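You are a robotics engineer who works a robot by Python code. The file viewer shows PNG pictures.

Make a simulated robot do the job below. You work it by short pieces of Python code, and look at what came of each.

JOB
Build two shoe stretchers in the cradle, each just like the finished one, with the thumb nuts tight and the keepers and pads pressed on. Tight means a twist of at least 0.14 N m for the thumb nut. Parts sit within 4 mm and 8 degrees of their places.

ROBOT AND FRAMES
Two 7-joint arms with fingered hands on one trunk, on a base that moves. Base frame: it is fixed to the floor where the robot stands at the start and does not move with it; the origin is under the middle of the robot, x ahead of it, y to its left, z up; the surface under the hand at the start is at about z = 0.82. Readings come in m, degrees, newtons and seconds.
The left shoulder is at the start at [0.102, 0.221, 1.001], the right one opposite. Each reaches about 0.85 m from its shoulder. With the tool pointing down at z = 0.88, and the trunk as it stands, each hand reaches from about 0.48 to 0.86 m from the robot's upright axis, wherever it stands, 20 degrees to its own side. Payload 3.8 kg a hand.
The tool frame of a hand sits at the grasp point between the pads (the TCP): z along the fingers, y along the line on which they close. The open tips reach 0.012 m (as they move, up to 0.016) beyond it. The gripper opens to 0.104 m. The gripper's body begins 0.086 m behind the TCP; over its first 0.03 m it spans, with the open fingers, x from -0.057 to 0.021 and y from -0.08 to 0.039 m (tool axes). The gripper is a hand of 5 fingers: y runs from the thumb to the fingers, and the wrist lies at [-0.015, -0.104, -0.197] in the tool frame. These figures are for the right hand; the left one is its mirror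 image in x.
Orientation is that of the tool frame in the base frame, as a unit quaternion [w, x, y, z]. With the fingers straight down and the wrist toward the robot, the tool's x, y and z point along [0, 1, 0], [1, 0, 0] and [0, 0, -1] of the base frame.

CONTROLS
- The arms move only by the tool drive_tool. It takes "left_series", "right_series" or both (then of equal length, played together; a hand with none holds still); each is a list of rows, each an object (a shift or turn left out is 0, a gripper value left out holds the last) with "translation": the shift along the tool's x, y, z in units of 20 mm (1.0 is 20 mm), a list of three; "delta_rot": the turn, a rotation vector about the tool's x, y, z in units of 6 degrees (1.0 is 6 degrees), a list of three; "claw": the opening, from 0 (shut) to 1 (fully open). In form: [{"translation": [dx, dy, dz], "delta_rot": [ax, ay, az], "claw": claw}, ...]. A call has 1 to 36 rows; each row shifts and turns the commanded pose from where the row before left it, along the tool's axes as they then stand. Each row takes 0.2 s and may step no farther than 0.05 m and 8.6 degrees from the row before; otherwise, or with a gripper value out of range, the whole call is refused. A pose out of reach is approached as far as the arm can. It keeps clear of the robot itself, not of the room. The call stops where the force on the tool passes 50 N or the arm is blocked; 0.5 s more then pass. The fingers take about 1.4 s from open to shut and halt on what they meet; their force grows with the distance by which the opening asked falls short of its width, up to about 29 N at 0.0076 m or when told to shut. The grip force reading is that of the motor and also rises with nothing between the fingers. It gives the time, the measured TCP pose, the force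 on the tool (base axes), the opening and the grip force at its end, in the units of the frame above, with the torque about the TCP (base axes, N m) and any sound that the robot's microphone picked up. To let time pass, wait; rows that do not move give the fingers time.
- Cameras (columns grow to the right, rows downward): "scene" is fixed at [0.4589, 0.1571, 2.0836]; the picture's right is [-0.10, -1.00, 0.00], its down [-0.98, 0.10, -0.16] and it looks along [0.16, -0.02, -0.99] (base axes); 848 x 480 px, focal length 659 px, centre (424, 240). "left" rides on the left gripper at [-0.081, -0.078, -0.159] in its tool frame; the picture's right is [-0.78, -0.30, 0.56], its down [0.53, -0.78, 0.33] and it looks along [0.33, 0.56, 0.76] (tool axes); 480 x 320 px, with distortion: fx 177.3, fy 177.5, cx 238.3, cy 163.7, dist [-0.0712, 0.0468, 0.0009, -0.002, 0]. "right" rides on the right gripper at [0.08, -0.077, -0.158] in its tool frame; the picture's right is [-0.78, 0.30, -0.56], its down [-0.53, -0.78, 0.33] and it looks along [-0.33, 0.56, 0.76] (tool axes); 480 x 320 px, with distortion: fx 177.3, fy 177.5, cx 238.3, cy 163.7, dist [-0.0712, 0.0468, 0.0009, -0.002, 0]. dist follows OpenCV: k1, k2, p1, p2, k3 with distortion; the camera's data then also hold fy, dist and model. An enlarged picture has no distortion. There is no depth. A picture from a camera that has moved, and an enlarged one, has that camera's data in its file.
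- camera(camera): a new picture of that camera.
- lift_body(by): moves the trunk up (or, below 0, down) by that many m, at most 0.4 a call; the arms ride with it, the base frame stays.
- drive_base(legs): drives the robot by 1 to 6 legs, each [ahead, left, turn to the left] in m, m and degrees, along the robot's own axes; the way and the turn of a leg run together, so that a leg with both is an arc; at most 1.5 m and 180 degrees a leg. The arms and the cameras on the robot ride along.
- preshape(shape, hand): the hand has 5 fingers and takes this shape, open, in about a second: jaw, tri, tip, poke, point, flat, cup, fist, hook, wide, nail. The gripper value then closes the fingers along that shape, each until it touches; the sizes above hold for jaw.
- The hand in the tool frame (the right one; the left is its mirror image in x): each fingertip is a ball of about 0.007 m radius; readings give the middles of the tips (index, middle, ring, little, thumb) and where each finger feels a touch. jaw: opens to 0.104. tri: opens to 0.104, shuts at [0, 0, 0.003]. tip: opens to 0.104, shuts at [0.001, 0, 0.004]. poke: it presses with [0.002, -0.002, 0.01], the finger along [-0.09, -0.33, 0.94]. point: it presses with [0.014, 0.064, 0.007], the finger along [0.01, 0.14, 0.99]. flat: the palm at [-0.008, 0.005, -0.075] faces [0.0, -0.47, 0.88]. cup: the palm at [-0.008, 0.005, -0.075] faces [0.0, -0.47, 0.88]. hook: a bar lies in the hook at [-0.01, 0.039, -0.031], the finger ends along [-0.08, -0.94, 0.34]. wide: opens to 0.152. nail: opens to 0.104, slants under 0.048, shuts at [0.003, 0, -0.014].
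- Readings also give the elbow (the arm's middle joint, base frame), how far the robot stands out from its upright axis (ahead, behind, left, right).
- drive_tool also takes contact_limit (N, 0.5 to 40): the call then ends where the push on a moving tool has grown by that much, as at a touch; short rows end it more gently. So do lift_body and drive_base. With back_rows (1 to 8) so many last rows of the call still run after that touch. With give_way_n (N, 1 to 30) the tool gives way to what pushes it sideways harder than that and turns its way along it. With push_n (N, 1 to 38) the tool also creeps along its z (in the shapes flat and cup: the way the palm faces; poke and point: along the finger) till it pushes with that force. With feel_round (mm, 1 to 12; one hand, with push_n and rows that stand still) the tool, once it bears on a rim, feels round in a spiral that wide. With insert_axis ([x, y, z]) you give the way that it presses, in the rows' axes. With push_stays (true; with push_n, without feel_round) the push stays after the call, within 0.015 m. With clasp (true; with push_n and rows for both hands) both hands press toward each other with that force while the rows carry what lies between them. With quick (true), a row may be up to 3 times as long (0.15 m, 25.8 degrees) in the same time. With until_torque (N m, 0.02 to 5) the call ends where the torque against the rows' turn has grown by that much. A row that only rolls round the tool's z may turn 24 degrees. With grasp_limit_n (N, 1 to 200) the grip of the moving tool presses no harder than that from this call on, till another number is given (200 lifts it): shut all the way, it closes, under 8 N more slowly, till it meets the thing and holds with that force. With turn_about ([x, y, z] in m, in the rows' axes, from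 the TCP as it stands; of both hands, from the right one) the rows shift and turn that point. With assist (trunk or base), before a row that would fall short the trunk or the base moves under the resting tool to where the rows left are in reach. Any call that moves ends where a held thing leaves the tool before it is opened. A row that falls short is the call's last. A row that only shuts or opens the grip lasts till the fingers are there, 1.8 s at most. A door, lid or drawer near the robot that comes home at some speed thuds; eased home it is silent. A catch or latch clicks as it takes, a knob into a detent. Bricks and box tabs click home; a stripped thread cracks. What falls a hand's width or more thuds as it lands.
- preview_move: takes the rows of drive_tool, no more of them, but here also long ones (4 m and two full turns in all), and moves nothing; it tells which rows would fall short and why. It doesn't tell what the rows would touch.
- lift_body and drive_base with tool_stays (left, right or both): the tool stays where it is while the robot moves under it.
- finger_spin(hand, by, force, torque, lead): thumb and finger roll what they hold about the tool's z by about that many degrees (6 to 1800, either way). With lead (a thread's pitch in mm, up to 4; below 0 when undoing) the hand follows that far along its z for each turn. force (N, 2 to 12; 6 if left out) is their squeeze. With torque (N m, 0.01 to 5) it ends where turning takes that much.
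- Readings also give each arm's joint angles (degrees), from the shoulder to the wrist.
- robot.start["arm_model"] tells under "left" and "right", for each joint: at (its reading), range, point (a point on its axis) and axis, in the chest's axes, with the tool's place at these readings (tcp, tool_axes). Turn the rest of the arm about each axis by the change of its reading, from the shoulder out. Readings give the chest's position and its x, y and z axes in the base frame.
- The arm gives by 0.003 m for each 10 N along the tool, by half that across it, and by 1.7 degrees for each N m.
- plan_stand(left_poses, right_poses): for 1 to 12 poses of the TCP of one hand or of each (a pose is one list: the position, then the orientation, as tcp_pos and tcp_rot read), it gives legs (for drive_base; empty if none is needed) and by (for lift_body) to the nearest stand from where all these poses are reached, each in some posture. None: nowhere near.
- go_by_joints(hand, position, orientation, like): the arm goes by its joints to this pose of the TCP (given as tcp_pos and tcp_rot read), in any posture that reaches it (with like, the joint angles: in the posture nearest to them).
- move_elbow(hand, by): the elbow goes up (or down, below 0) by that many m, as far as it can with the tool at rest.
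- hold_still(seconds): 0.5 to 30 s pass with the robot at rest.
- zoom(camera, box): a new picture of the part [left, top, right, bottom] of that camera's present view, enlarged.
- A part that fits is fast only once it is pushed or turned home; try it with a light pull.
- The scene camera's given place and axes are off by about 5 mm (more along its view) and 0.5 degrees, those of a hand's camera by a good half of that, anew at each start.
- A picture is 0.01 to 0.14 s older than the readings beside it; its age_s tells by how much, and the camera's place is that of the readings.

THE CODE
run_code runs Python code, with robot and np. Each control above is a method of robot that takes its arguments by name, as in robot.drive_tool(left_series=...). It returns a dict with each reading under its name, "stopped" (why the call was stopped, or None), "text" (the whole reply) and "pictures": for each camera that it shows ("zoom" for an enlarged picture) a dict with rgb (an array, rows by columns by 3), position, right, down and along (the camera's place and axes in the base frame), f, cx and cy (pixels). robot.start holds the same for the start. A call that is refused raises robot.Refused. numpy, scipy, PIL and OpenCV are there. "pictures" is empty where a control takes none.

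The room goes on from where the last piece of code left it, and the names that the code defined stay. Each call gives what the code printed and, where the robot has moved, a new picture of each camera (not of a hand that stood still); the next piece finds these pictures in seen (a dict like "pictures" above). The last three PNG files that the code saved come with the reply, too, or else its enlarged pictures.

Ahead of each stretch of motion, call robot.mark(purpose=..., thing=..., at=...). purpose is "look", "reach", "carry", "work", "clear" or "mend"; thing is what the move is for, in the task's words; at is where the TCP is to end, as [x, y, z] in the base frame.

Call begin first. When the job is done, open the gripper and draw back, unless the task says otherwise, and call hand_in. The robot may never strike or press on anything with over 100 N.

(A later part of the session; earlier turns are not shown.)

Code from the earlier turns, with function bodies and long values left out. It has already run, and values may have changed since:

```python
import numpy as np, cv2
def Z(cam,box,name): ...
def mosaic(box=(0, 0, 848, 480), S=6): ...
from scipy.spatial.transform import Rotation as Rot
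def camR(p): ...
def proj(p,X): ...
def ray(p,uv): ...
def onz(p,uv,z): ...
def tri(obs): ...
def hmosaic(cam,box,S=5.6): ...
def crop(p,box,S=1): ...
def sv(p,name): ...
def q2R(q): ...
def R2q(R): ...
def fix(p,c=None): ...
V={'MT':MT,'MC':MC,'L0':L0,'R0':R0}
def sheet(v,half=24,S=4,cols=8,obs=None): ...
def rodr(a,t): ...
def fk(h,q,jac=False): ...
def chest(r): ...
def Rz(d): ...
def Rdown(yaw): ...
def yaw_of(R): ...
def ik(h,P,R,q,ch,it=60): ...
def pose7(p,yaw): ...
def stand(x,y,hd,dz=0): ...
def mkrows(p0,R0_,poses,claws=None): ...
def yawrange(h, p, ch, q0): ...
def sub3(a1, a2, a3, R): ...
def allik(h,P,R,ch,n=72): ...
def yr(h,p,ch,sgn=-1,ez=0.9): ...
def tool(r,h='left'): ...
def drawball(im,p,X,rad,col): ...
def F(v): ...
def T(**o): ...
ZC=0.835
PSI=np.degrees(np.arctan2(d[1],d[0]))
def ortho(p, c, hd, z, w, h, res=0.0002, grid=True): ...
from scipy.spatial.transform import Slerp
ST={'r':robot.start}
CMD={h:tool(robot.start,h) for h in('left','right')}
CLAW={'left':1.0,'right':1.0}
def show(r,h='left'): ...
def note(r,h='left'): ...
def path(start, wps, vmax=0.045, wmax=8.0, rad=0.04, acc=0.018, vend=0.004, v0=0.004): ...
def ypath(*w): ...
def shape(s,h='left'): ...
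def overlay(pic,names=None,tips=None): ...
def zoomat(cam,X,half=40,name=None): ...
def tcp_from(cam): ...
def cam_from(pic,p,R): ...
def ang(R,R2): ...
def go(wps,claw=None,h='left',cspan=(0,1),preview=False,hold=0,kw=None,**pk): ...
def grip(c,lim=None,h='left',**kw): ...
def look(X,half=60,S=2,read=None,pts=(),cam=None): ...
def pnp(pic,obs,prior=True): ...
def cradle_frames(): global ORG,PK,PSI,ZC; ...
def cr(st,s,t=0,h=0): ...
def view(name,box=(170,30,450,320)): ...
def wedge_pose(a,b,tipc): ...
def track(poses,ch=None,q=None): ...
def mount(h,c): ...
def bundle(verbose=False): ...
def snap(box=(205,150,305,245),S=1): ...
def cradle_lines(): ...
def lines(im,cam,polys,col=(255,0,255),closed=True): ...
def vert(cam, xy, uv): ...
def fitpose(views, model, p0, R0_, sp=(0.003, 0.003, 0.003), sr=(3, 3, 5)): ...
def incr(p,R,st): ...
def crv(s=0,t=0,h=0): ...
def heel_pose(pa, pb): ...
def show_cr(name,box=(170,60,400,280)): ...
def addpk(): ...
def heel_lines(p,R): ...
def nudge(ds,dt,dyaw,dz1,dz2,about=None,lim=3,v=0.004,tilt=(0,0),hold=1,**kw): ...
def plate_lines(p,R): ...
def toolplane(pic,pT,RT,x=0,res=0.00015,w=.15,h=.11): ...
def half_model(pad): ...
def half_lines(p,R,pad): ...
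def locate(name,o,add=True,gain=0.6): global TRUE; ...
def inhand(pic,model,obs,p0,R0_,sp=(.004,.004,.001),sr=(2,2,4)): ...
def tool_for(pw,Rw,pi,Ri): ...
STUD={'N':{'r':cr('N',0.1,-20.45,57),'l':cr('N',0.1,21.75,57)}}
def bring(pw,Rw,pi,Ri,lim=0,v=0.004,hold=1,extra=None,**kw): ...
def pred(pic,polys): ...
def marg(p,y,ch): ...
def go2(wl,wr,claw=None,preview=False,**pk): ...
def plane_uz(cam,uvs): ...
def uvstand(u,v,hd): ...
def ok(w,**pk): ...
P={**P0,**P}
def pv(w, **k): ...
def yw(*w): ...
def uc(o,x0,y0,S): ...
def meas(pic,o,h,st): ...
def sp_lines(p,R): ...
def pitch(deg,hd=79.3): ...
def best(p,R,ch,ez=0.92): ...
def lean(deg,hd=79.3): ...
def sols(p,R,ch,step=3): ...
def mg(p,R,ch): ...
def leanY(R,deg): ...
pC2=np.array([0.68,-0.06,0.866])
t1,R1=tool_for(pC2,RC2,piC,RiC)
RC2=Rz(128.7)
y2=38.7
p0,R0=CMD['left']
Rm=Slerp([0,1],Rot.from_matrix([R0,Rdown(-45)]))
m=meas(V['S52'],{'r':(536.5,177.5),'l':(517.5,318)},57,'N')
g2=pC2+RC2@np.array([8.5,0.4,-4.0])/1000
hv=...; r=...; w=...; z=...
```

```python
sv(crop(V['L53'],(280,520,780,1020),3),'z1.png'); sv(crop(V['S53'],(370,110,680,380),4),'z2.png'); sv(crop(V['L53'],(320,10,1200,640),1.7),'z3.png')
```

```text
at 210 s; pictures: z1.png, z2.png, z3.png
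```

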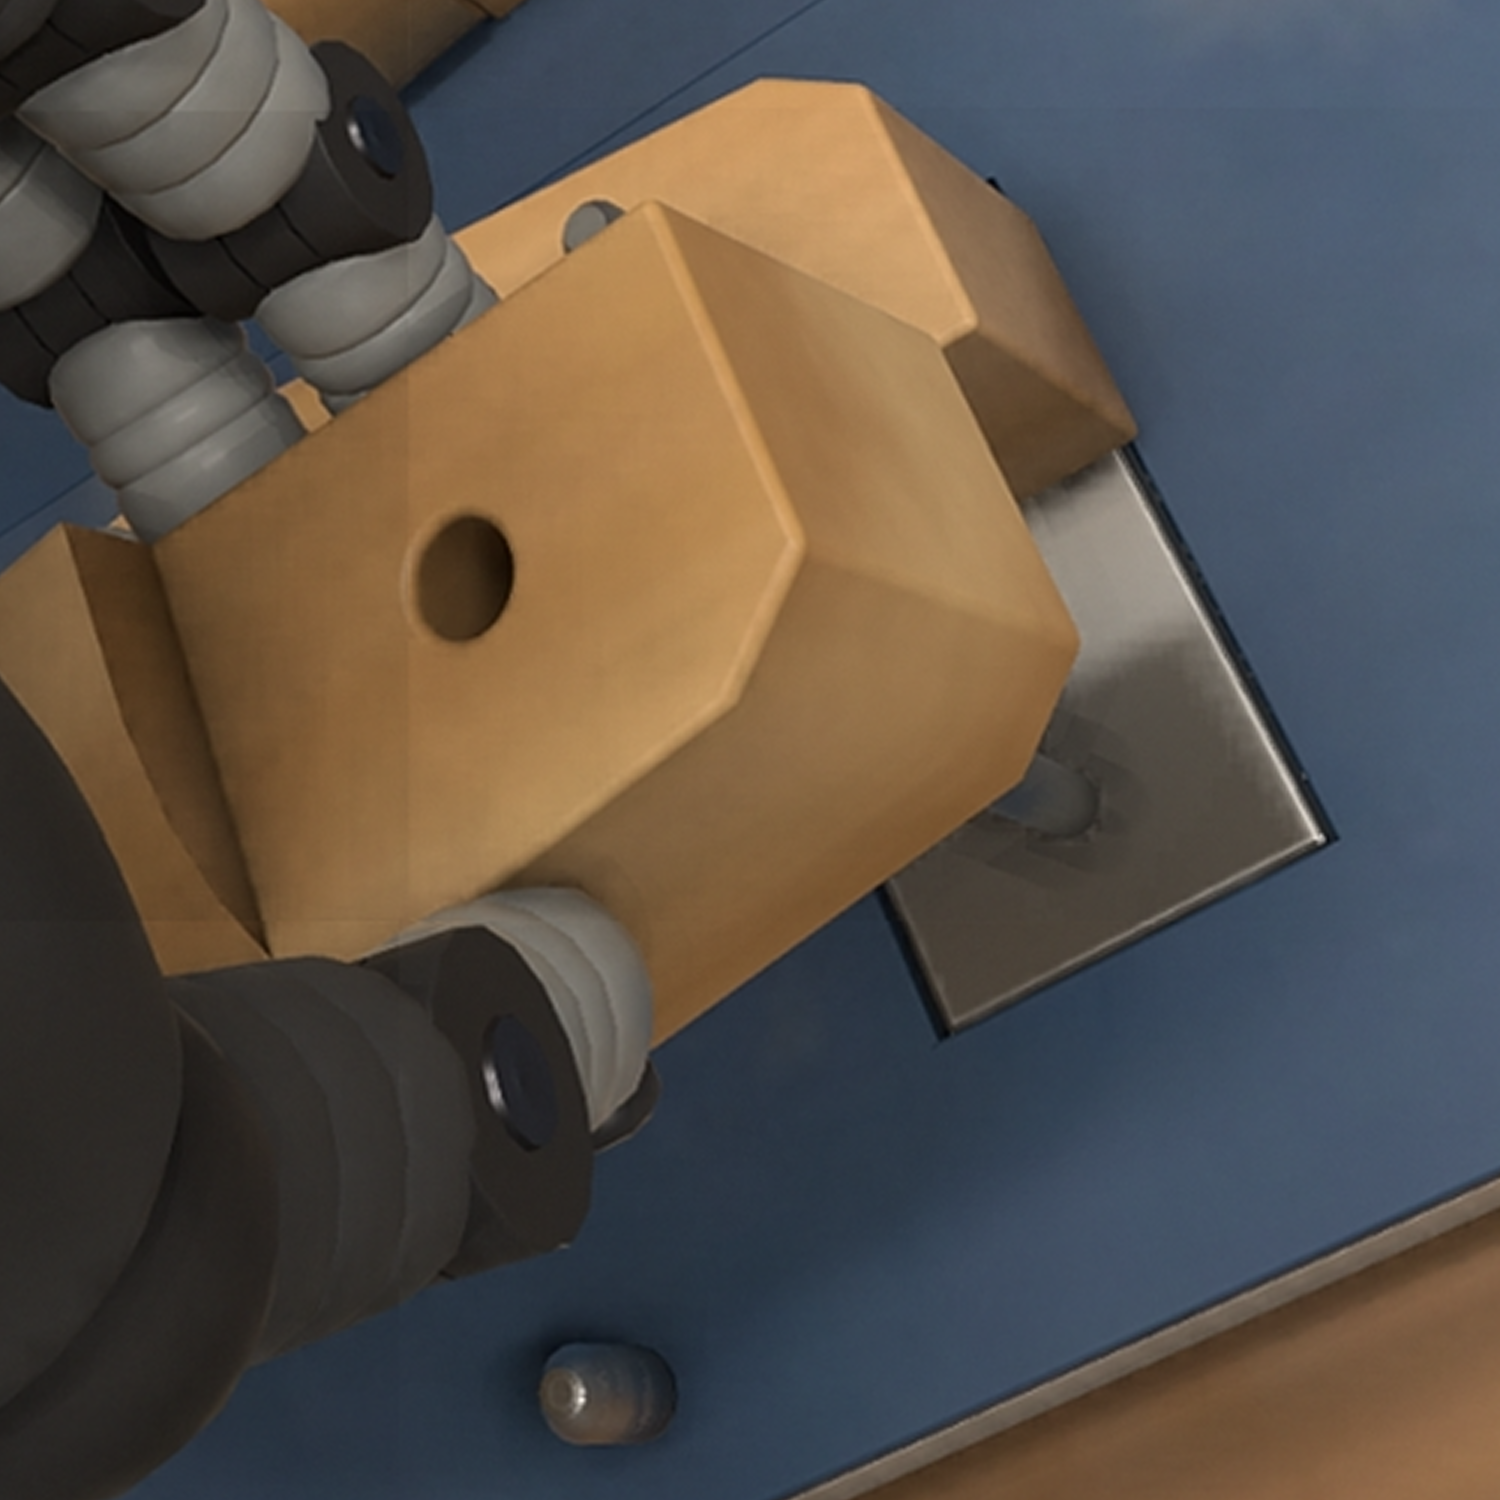

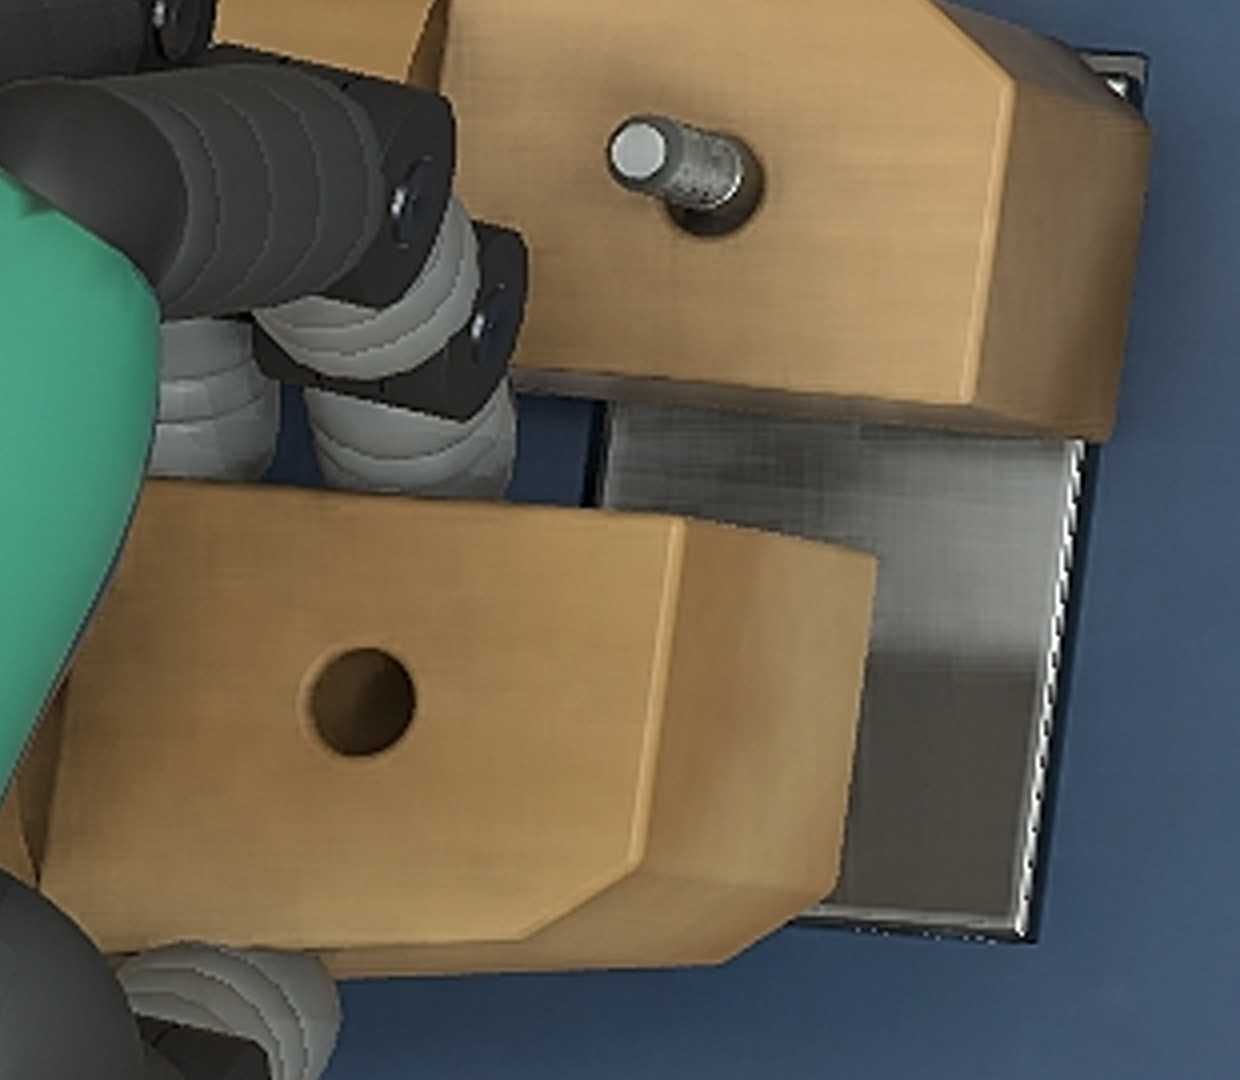

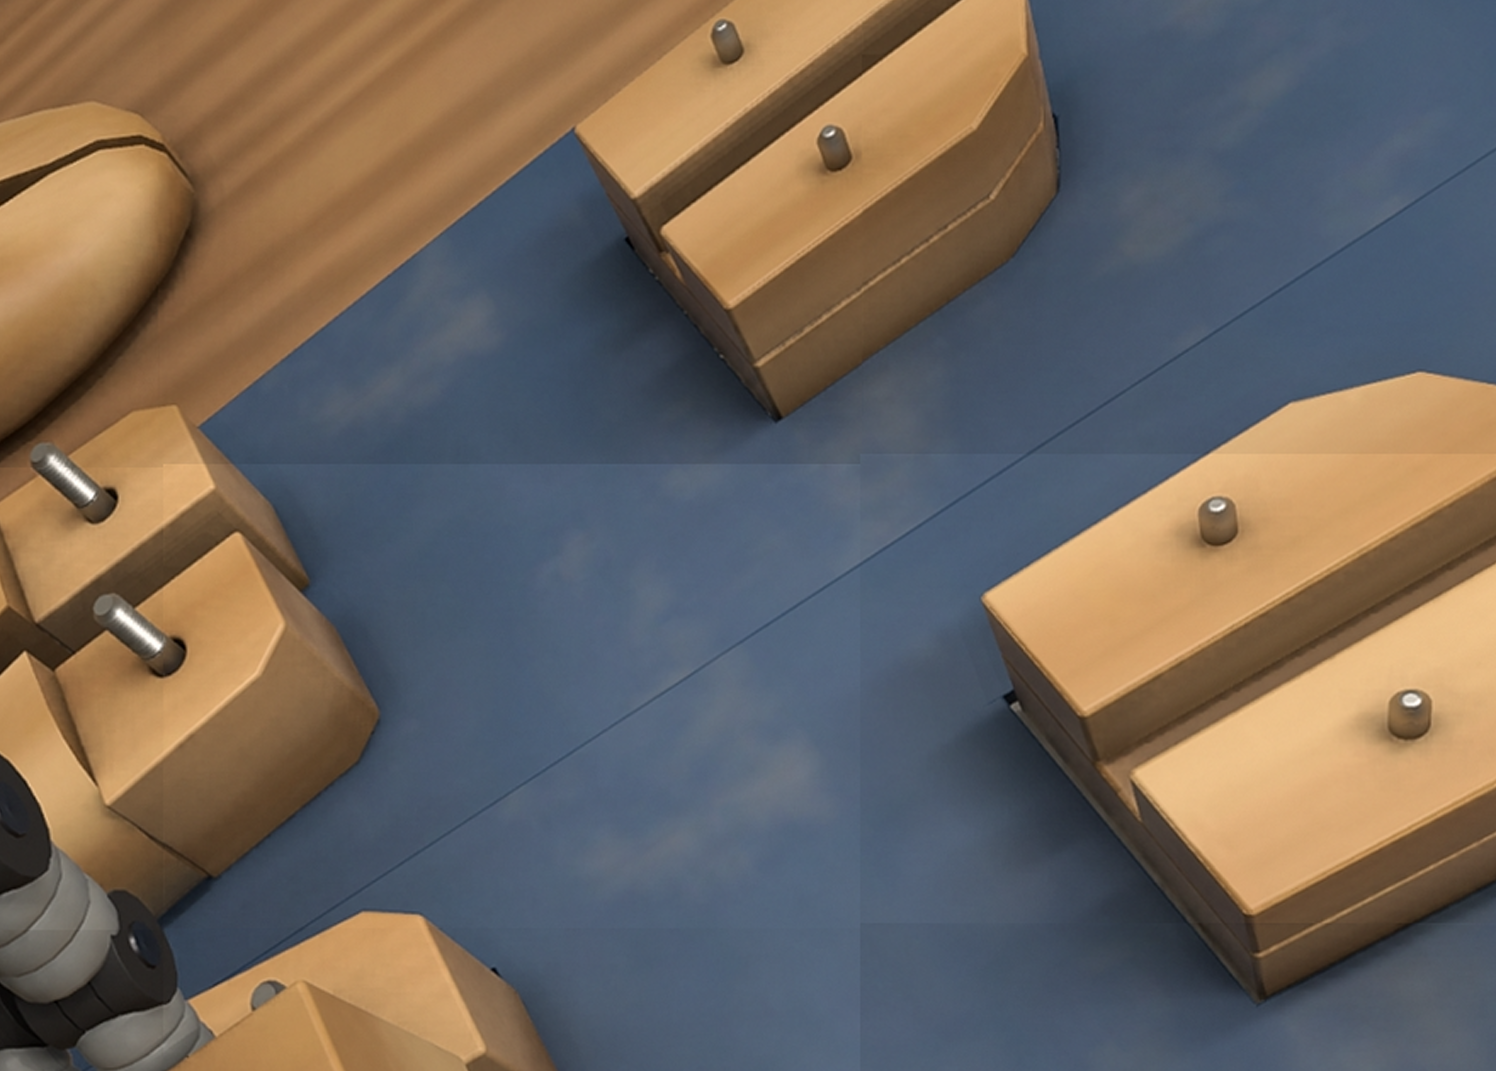

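```python
o={**uc({'pkN2':(995,175),'pkN4':(1340,838),'pkN3':(937,1044),'post3':(565,1392),'sNr':(586,228)},280,520,3),**uc({'Fh0':(625,239),'Fh7':(777,422),'Nh0':(1001,698),'Nh7':(1260,1003),'sFr':(41,451),'sFl':(105,604),'pinFl':(832,131),'pinFr':(724,24)},320,10,1.7)}
c=locate('L53',o,gain=0.7)
oL=uc({'hole':(460,577),'rit':(653,200),'c1':(803,543),'c2':(735,702),'ift':(152,546),'neck':(62,522),'rib':(942,346),'c1b':(1081,641),'c2b':(1024,779)},280,520,3)
oS=uc({'hole':(361,701),'rit':(685,518),'c1':(642,862),'c2':(524,938),'rib':(877,557),'c1b':(836,890),'c2b':(724,963)},370,110,4)
cS=fix(V['S53'])
print('stud r in scene',proj(cS,STUD['N']['r']),uc({0:(639,151)},370,110,4))
ph,Rh=fitpose([(c,oL),(cS,oS)],half_model(False),hv,Rz(PSI))
print(incr(ph,Rh,'N'),'bottom',incr(ph+Rh@[0,0,-.0373],Rh,'N')[0],'stud',incr(STUD['N']['l'],Rh,'N')[0])
pi,Ri=TRUE[1].T@(ph-TRUE[0]),TRUE[1].T@Rh; print(pi*1000)
for t in ST['r']['left_fingertips'][:2]: print('finger in half',Ri.T@(np.array(t)-pi)*1000)
oB={'hole':(549,184.5),'rit':(621,241),'c1':(630,160),'c2':(610,139),'oft':(493,115.5),'ift':(478,232),'notch':(386,197),'stud':(333,144.5)}
pb,Rb=fitpose([(fix(V['S52']),oB)],half_model(True),np.r_[STUD['N']['r'][:2],ZC+.0377],Rz(PSI),sp=(.003,.003,.0003),sr=(.2,.2,5)); print('B',incr(pb,Rb,'N'))
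meas(V['S52'],{'slot_fr':(335,221),'slot_fl':(331,252),'slot_rr':(393,223),'slot_rl':(389,257),'w_rl':(387,276),'w_fl':(265,243)},28.5,'N');
```

```text
pnp res [-0.0, 1.2, -0.5, 0.6, 1.0, -1.3, 0.1, 0.4, 0.8, -1.0, 0.7, 0.0, 0.0, -0.1, 1.6, -0.5, -0.9, 0.7, -0.7, 0.2, -0.5, 0.3, -0.6, -0.4, -0.6, 0.0] d [-0.6697  0.9786 -0.0254] [-0.0523 -0.0317 -0.1364]
  vision tcp [0.5707 0.5397 0.9386] yaw -10.59 minus cmd [-1.3628  1.3518 -0.2152] [-0.0266 -0.3011  0.0597] minus reading [-0.8814  1.1259 -0.085 ]
stud r in scene [530.5 147.5] {0: (529.75, 147.75)}
fit res [-0.2, -0.7, 1.0, 0.1, 0.1, -1.4, 0.2, -0.1, 2.3, 0.4, 1.9, -0.1, -3.1, -2.6, 0.6, -0.2, -0.2, 0.6, -0.7, 0.1, -0.6, 0.9, -0.9, -0.1, -0.9, 0.5, -0.8, 0.4, -0.4, -0.4, -1.2, 0.3]
  shift [-1.8474  0.0946 -0.331 ] turn [-4.2171  0.8221 -0.3447] sd [0.15 0.11 0.32] [0.25 0.24 0.22]
(array([ -0.01,  23.37, 102.97]), array([ 0.03,  4.3 , -0.34])) bottom [-2.8  23.39 65.77] stud [ 0.24 21.53 57.  ]
[-9.8232  0.1663 -3.8884]
finger in half [  1.4817 -17.8668  -6.9981]
finger in half [ 18.1023 -18.9537  -6.5365]
fit res [5.2, 2.0, -1.5, -0.7, 0.2, 0.7, -2.9, -0.6, 0.7, 0.4, -0.4, -3.8, 0.7, -0.7, -0.0, 1.4]
  shift [-0.8788  0.8172  0.0302] turn [ 0.0502 -0.0106 -0.2372] sd [0.15 0.17 0.3 ] [0.2  0.2  0.24]
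B (array([  0.61, -19.49,  37.73]), array([-0.  , -0.05, -0.24]))
slot_fr [68.87 -4.52 28.5 ]; slot_fl [68.8   4.97 28.5 ]; slot_rr [51.16 -5.25 28.5 ]; slot_rl [50.99  5.15 28.5 ]; w_rl [50.83 10.94 28.5 ]; w_fl [89.2   3.77 28.5 ];
at 210 s; pictures: none, as the robot has not moved
```

```python
Rw=Rz(PSI+0.1); sF=STUD['N']['l']
r=bring(sF+[0,0,0.0373+0.003],Rw,pi,Ri,lim=3,v=0.003,extra=np.array([0,0,-0.012]),hold=1)
z=view('L54',(190,110,380,270)); ph2=sF+[0,0,0.0373-0.009]; sv(pred(z,half_lines(ph2,Rw,False)),'z1.png')
V['S54']=zoomat('scene',cr('N',50,10,50),70); sv(pred(V['S54'],half_lines(ph2,Rw,False)),'z2.png')
```

```text
t=212.0 stop=None p=[0.573  0.5385 0.9212] yaw=-10.24 tilt=4.26 F=[0.5, 0.0, -1.5] M=[-0.04, 0.01, 0.0] w=0.0255 g=20.2
   q | [143.2, 128.9, -78.2, 95.1, 81.4, -94.1, -25.4] | elbow | [0.2334, 0.4442, 0.9214] | left_touch: [[-0.0091, 0.0139, 0.0043], [0.0075, 0.0151, 0.0042], -, -, [0.0005, -0.0191, 0.003]] | left joints allow a turn about the tool's z of: [70.0, -220.0]
   rows 8 err mm [ 0.46   -1.4026 -0.4928] deg [-0.0568  0.0873 -0.0647]
at 212 s; pictures: scene, left, z1.png, z2.png
```

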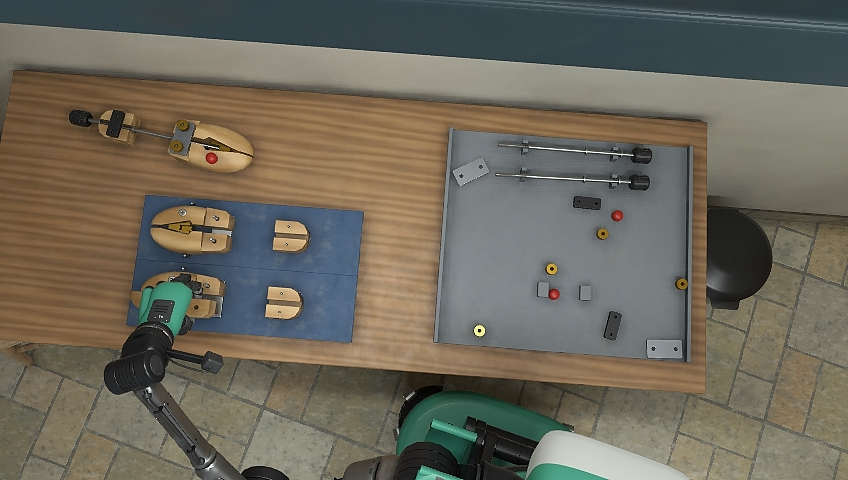

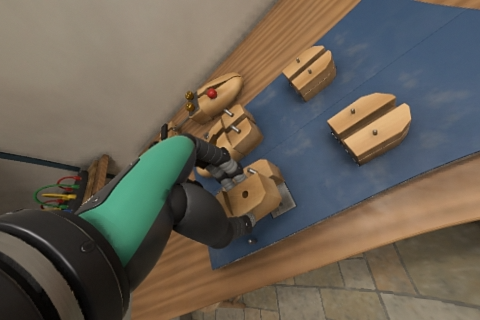

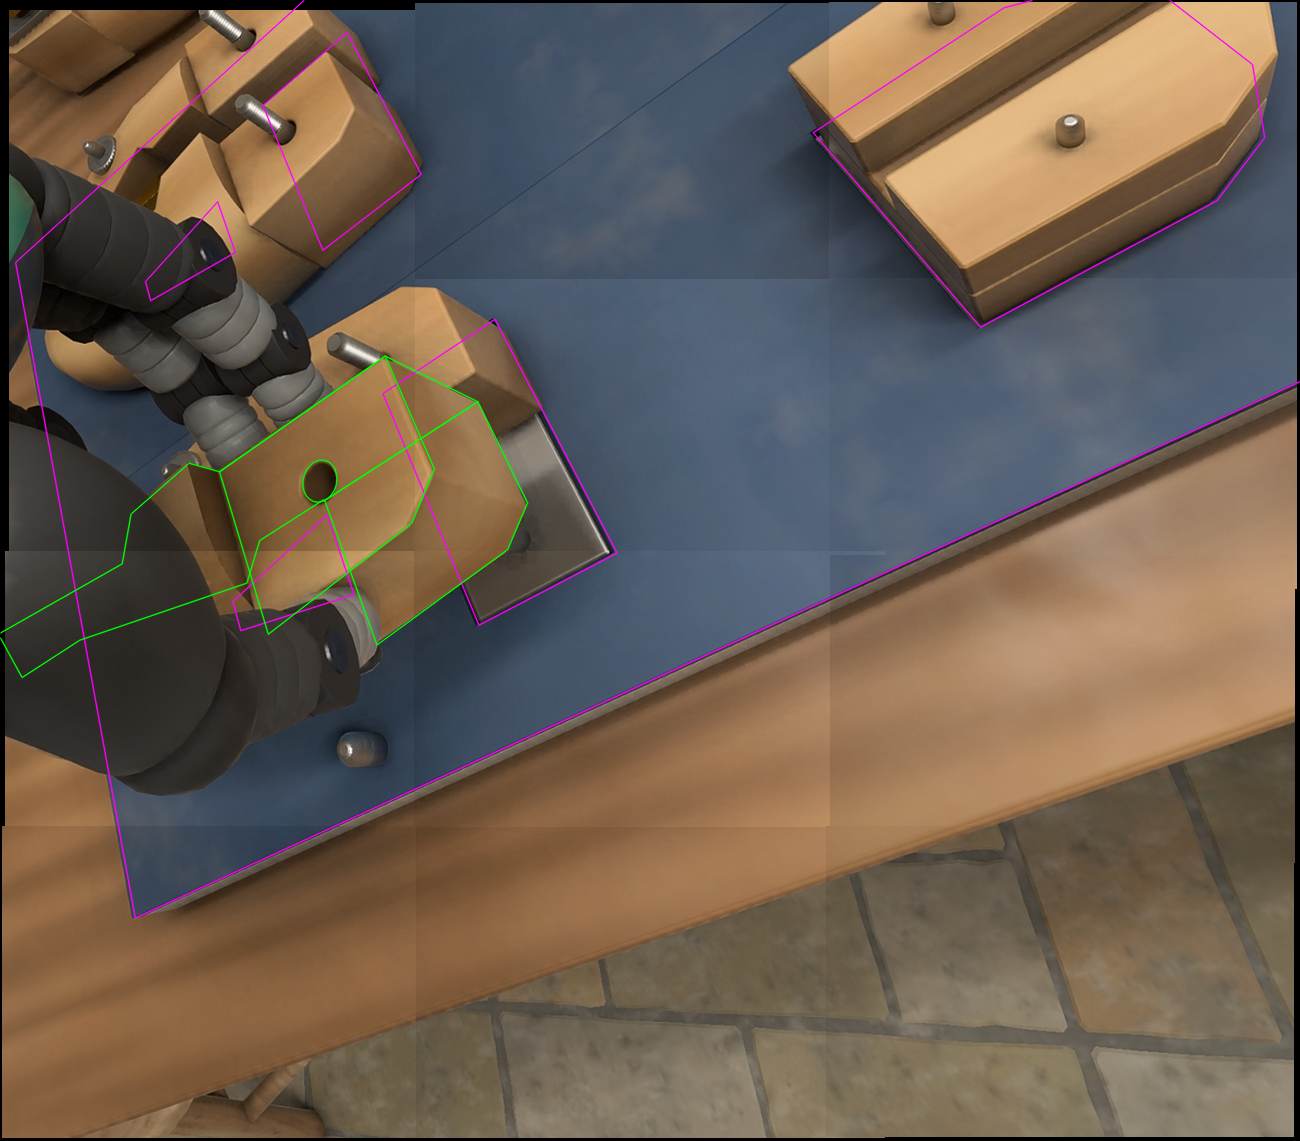

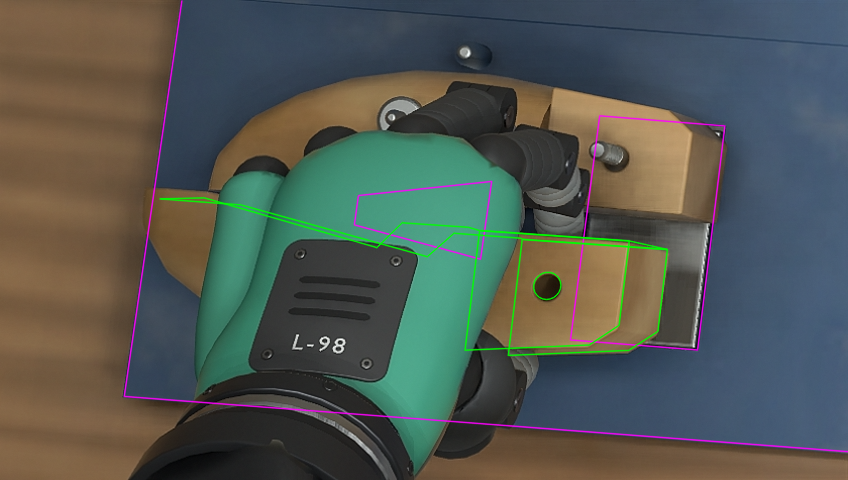

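```python
ph3=np.r_[sF[:2],ZC+0.0377+0.0145]+crv(0,0.4,0)
r=bring(ph3,Rw,pi,Ri,lim=2,v=0.005,hold=1)
print('tcp goal',tool_for(ph3,Rw,pi,Ri)[0])
z=view('L55',(190,130,330,270)); sv(pred(z,half_lines(ph3,Rw,False)),'z1.png'); sv(crop(z,(100,100,600,550),2.5),'z2.png')
V['S55']=zoomat('scene',cr('N',50,10,50),70); sv(V['S55'],'z3.png')
```

```text
t=213.1 stop=stopped in row 3 (left hand): the force on the tool changed by as much as was asked; the commanded pose now lies on the row's line, as far along as the tool got p=[0.5724 0.5399 0.9152] yaw=-9.91 tilt=4.10 F=[0.3, 0.3, -1.7] M=[-0.03, -0.03, 0.0] w=0.0254 g=20.4
   q | [143.0, 129.8, -78.9, 95.7, 81.6, -93.3, -25.5] | elbow | [0.2292, 0.4429, 0.9185] | left_touch: [[-0.0091, 0.0135, 0.0041], [0.0077, 0.0142, 0.0038], -, -, [0.001, -0.0182, 0.003]] | left joints allow a turn about the tool's z of: [70.0, -220.0] | stopped in row 3 (left hand): the force on the tool changed by as much as was asked; the commanded pose now lies on the row's line, as far along as the tool got
   rows 8 err mm [ 0.2531 -0.0766 26.6072] deg [-0.2202  0.0896  0.2569]
tcp goal [0.5721 0.54   0.8886]
at 213 s; pictures: scene, left, z1.png, z2.png, z3.png
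```

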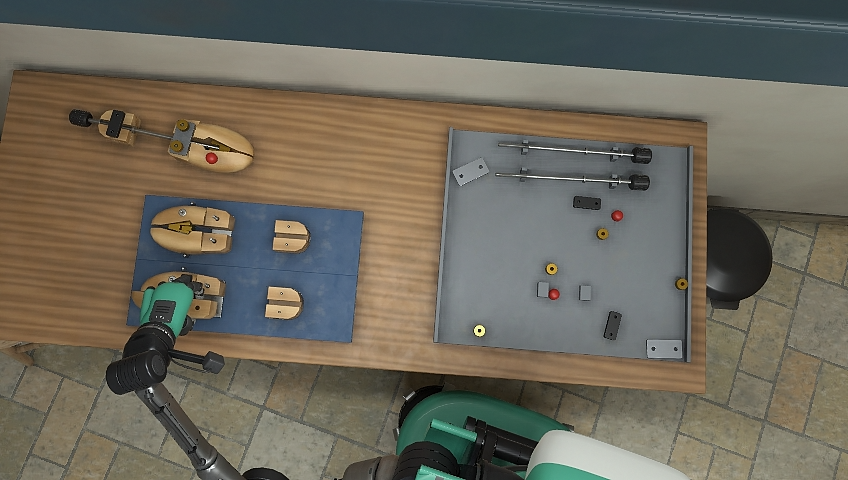

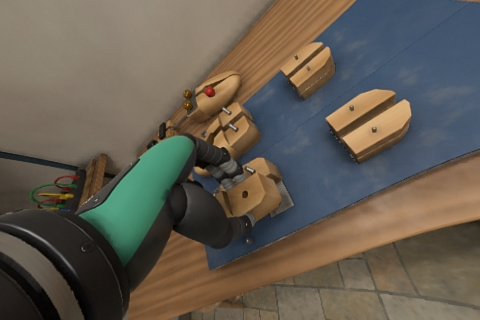

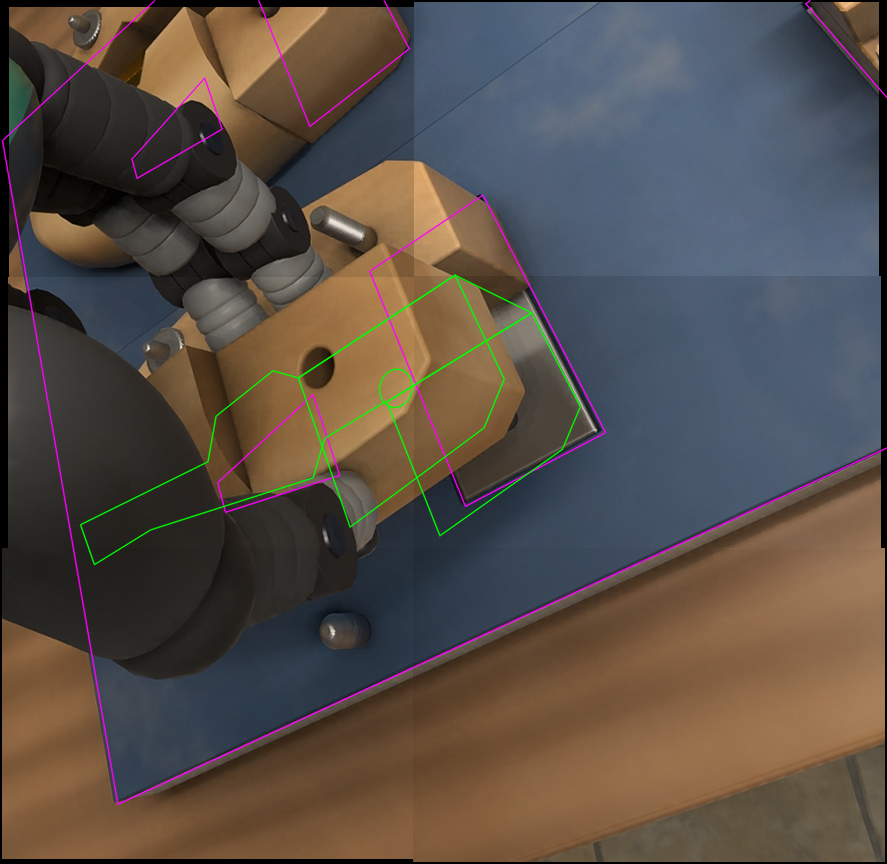

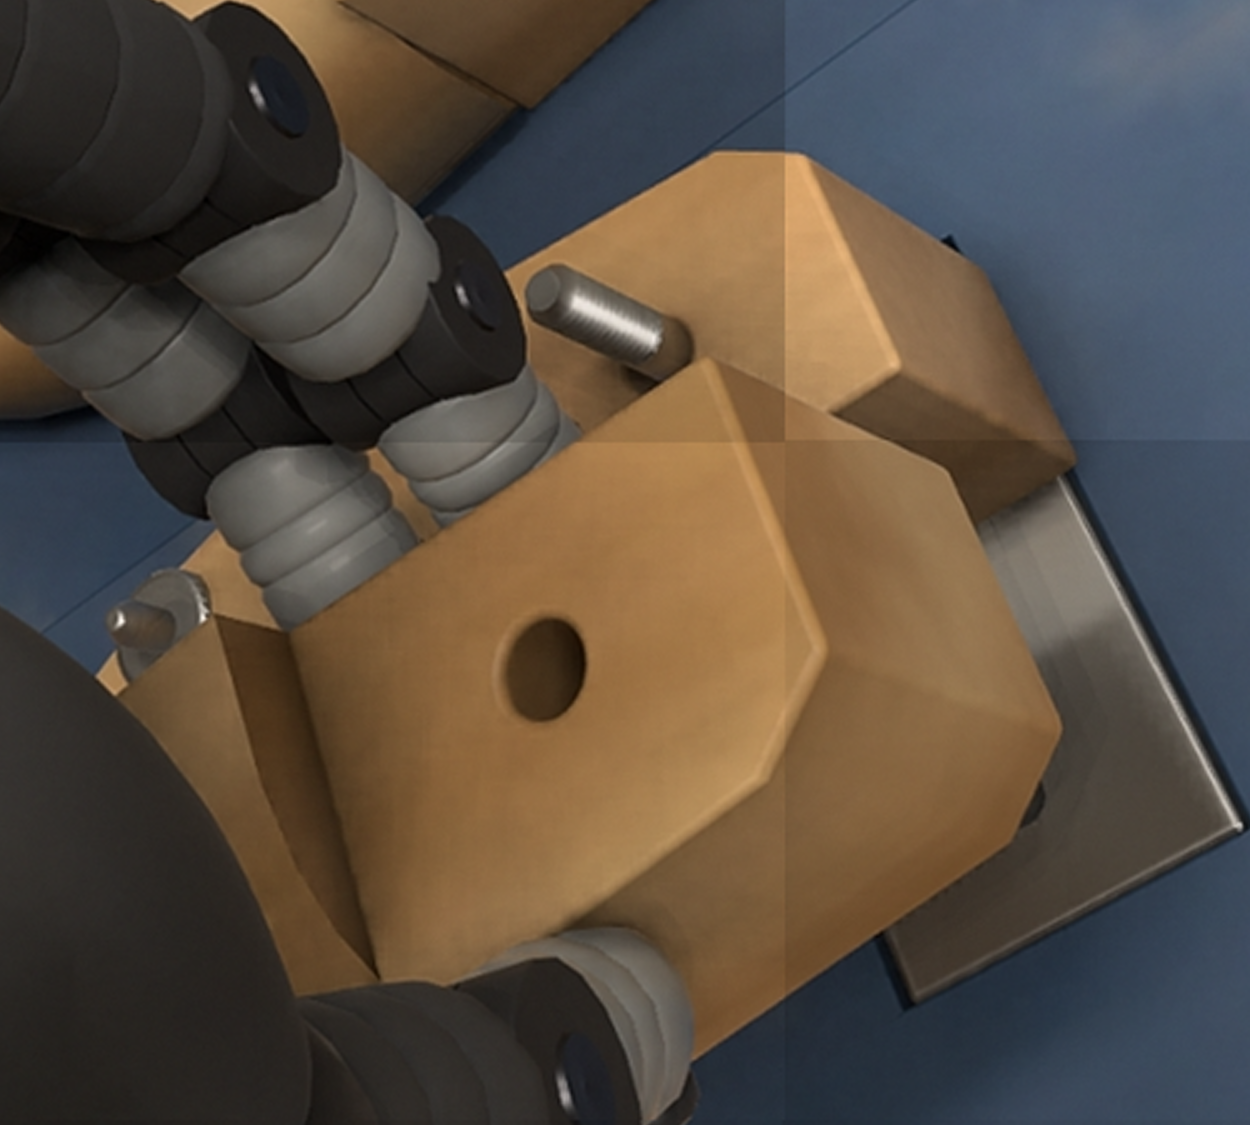

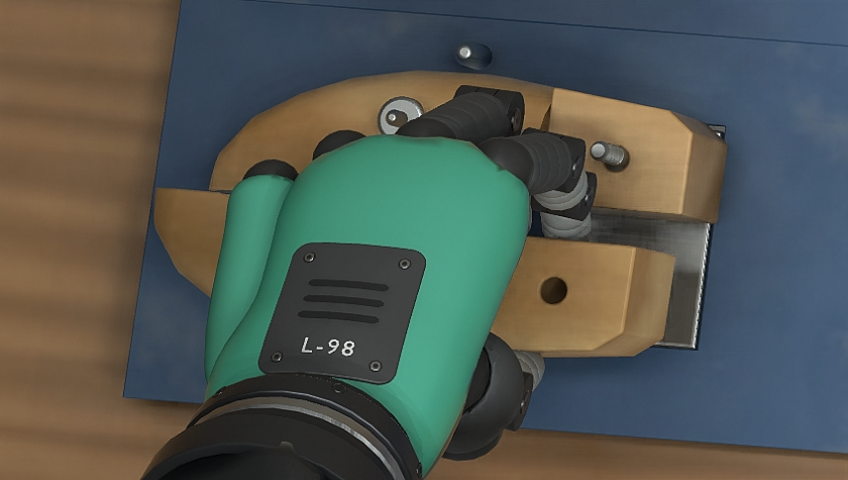

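```python
r=bring(ph3,Rw,pi,Ri,lim=3,v=0.004,hold=1)
z=view('L56',(190,130,330,270)); sv(pred(z,half_lines(ph3,Rw,False)),'z1.png'); sv(crop(z,(100,100,600,550),2.5),'z2.png')
V['S56']=zoomat('scene',cr('N',50,10,50),70); sv(V['S56'],'z3.png')
```

```text
t=214.9 stop=None p=[0.5723 0.5379 0.8896] yaw=-10.08 tilt=4.26 F=[1.2, -0.3, -0.9] M=[-0.06, -0.01, 0.04] w=0.0249 g=19.8
   q | [143.4, 132.8, -82.4, 97.2, 81.5, -89.7, -26.5] | elbow | [0.2177, 0.4406, 0.9081] | left_touch: [[-0.0088, 0.0145, 0.0038], [0.0081, 0.0148, 0.0042], -, -, [0.0005, -0.0192, 0.0035]] | left joints allow a turn about the tool's z of: [80.0, -200.0]
   rows 8 err mm [ 0.1531 -2.0766  1.0072] deg [-0.0578  0.0813  0.0966]
at 215 s; pictures: scene, left, z1.png, z2.png, z3.png
```

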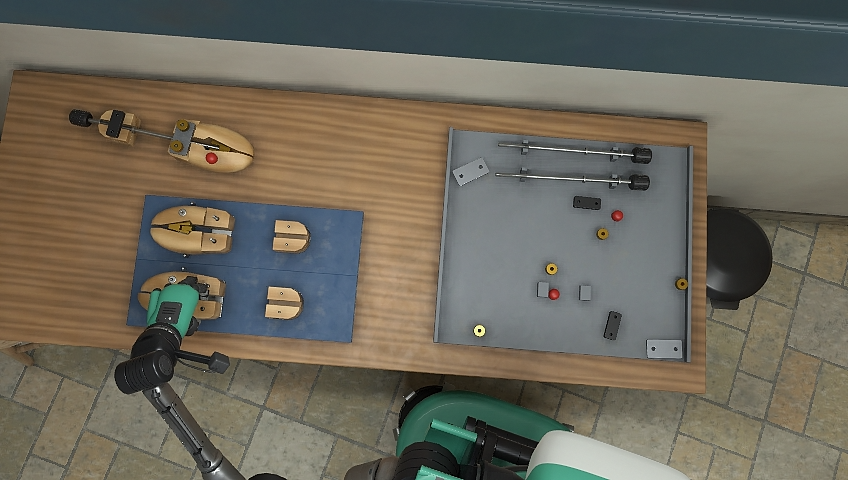

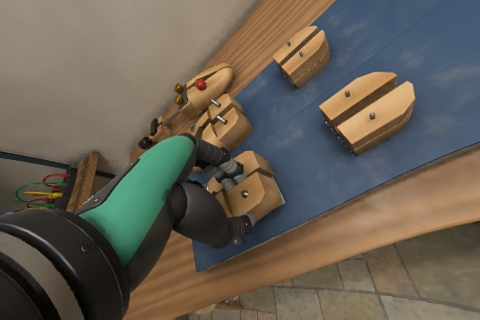

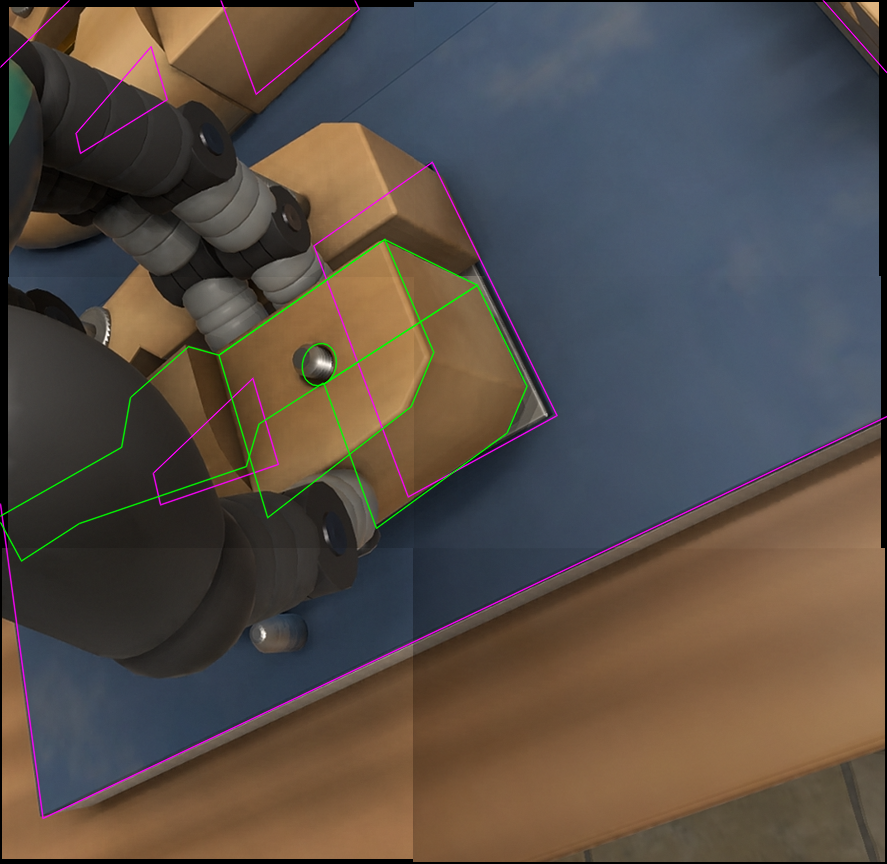

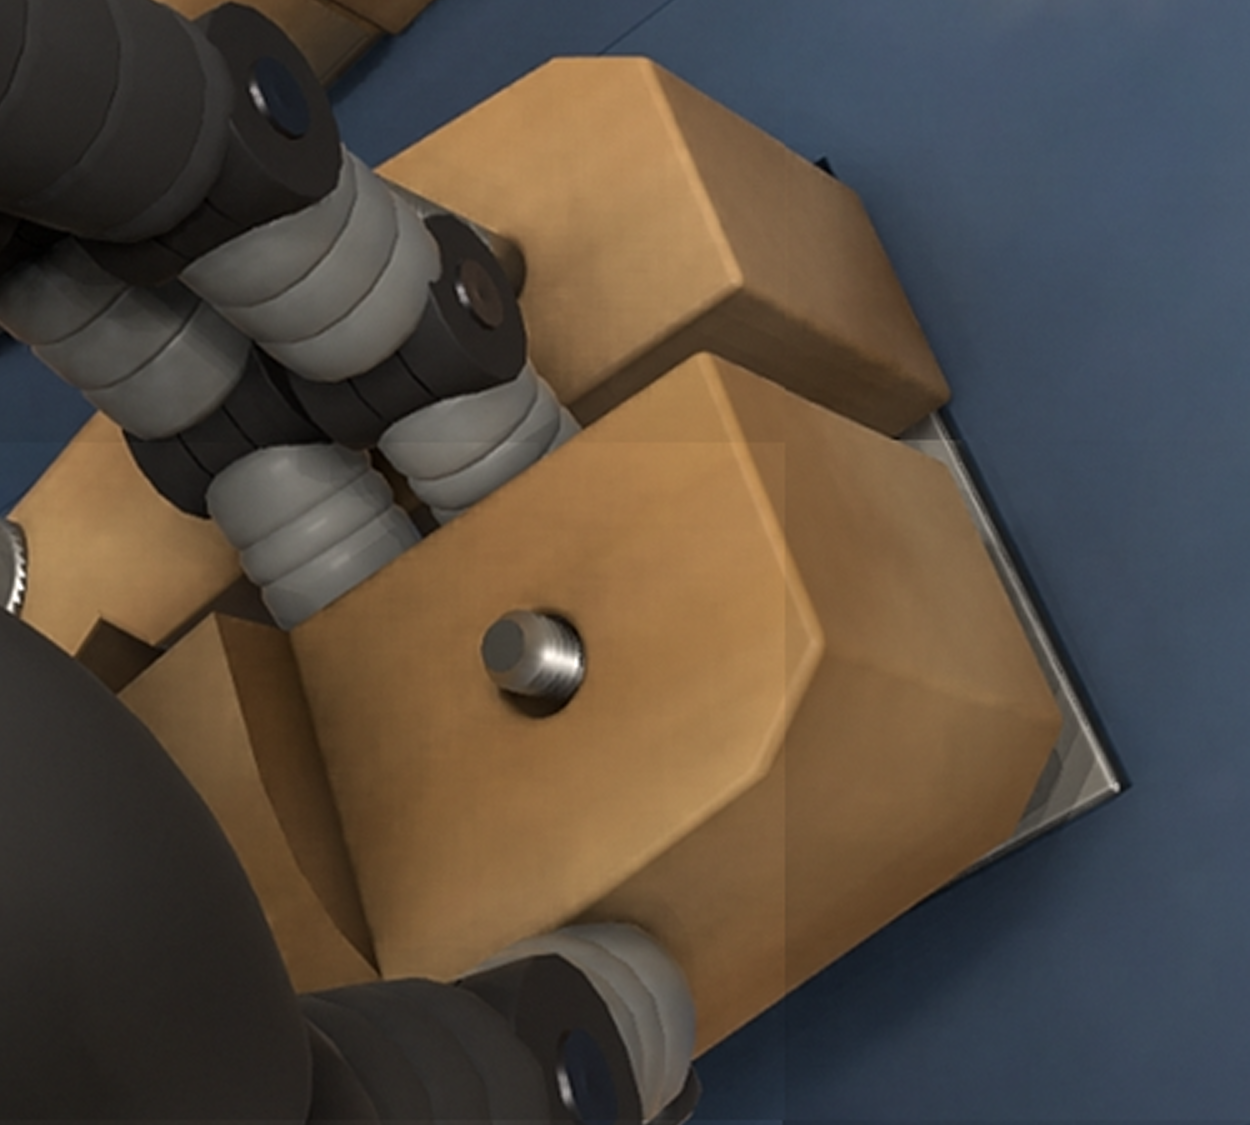

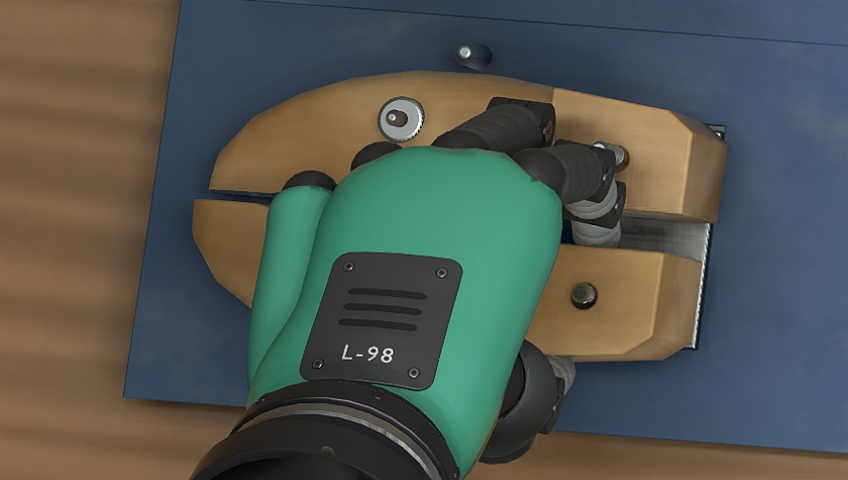

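```python
p0,R0=CMD['left']; p1=p0+R0@[0,-0.002,0]
rows=mkrows(p0,R0,[(p1,R0)]*4,[0.355]*4)
r=note(robot.drive_tool(left_series=rows)); CMD['left']=(p1,R0); CLAW['left']=0.355
ph4=np.r_[sF[:2],ZC+0.0377]
z=view('L57',(190,130,330,270)); sv(pred(z,half_lines(ph4,Rw,False)),'z1.png'); sv(crop(z,(100,100,600,550),2.5),'z2.png')
V['S57']=zoomat('scene',P['spa1'],100); sv(V['S57'],'z3.png')
```

```text
t=216.2 stop=None p=[0.5693 0.5392 0.8888] yaw=-10.16 tilt=4.27 F=[0.4, -0.3, 0.2] M=[0.0, 0.01, 0.01] w=0.0394 g=0.0
   q | [143.3, 133.0, -82.2, 97.4, 81.5, -89.9, -26.6] | elbow | [0.2161, 0.4397, 0.9093] | left_mean force: [0.9, -0.08, -0.13] | left_touch: [-, [0.0127, 0.0309, 0.0052], -, -, -] | right_mean force: [0.04, -0.02, -0.04] | left joints allow a turn about the tool's z of: [80.0, -200.0]
at 216 s; pictures: scene, left, z1.png, z2.png, z3.png
```

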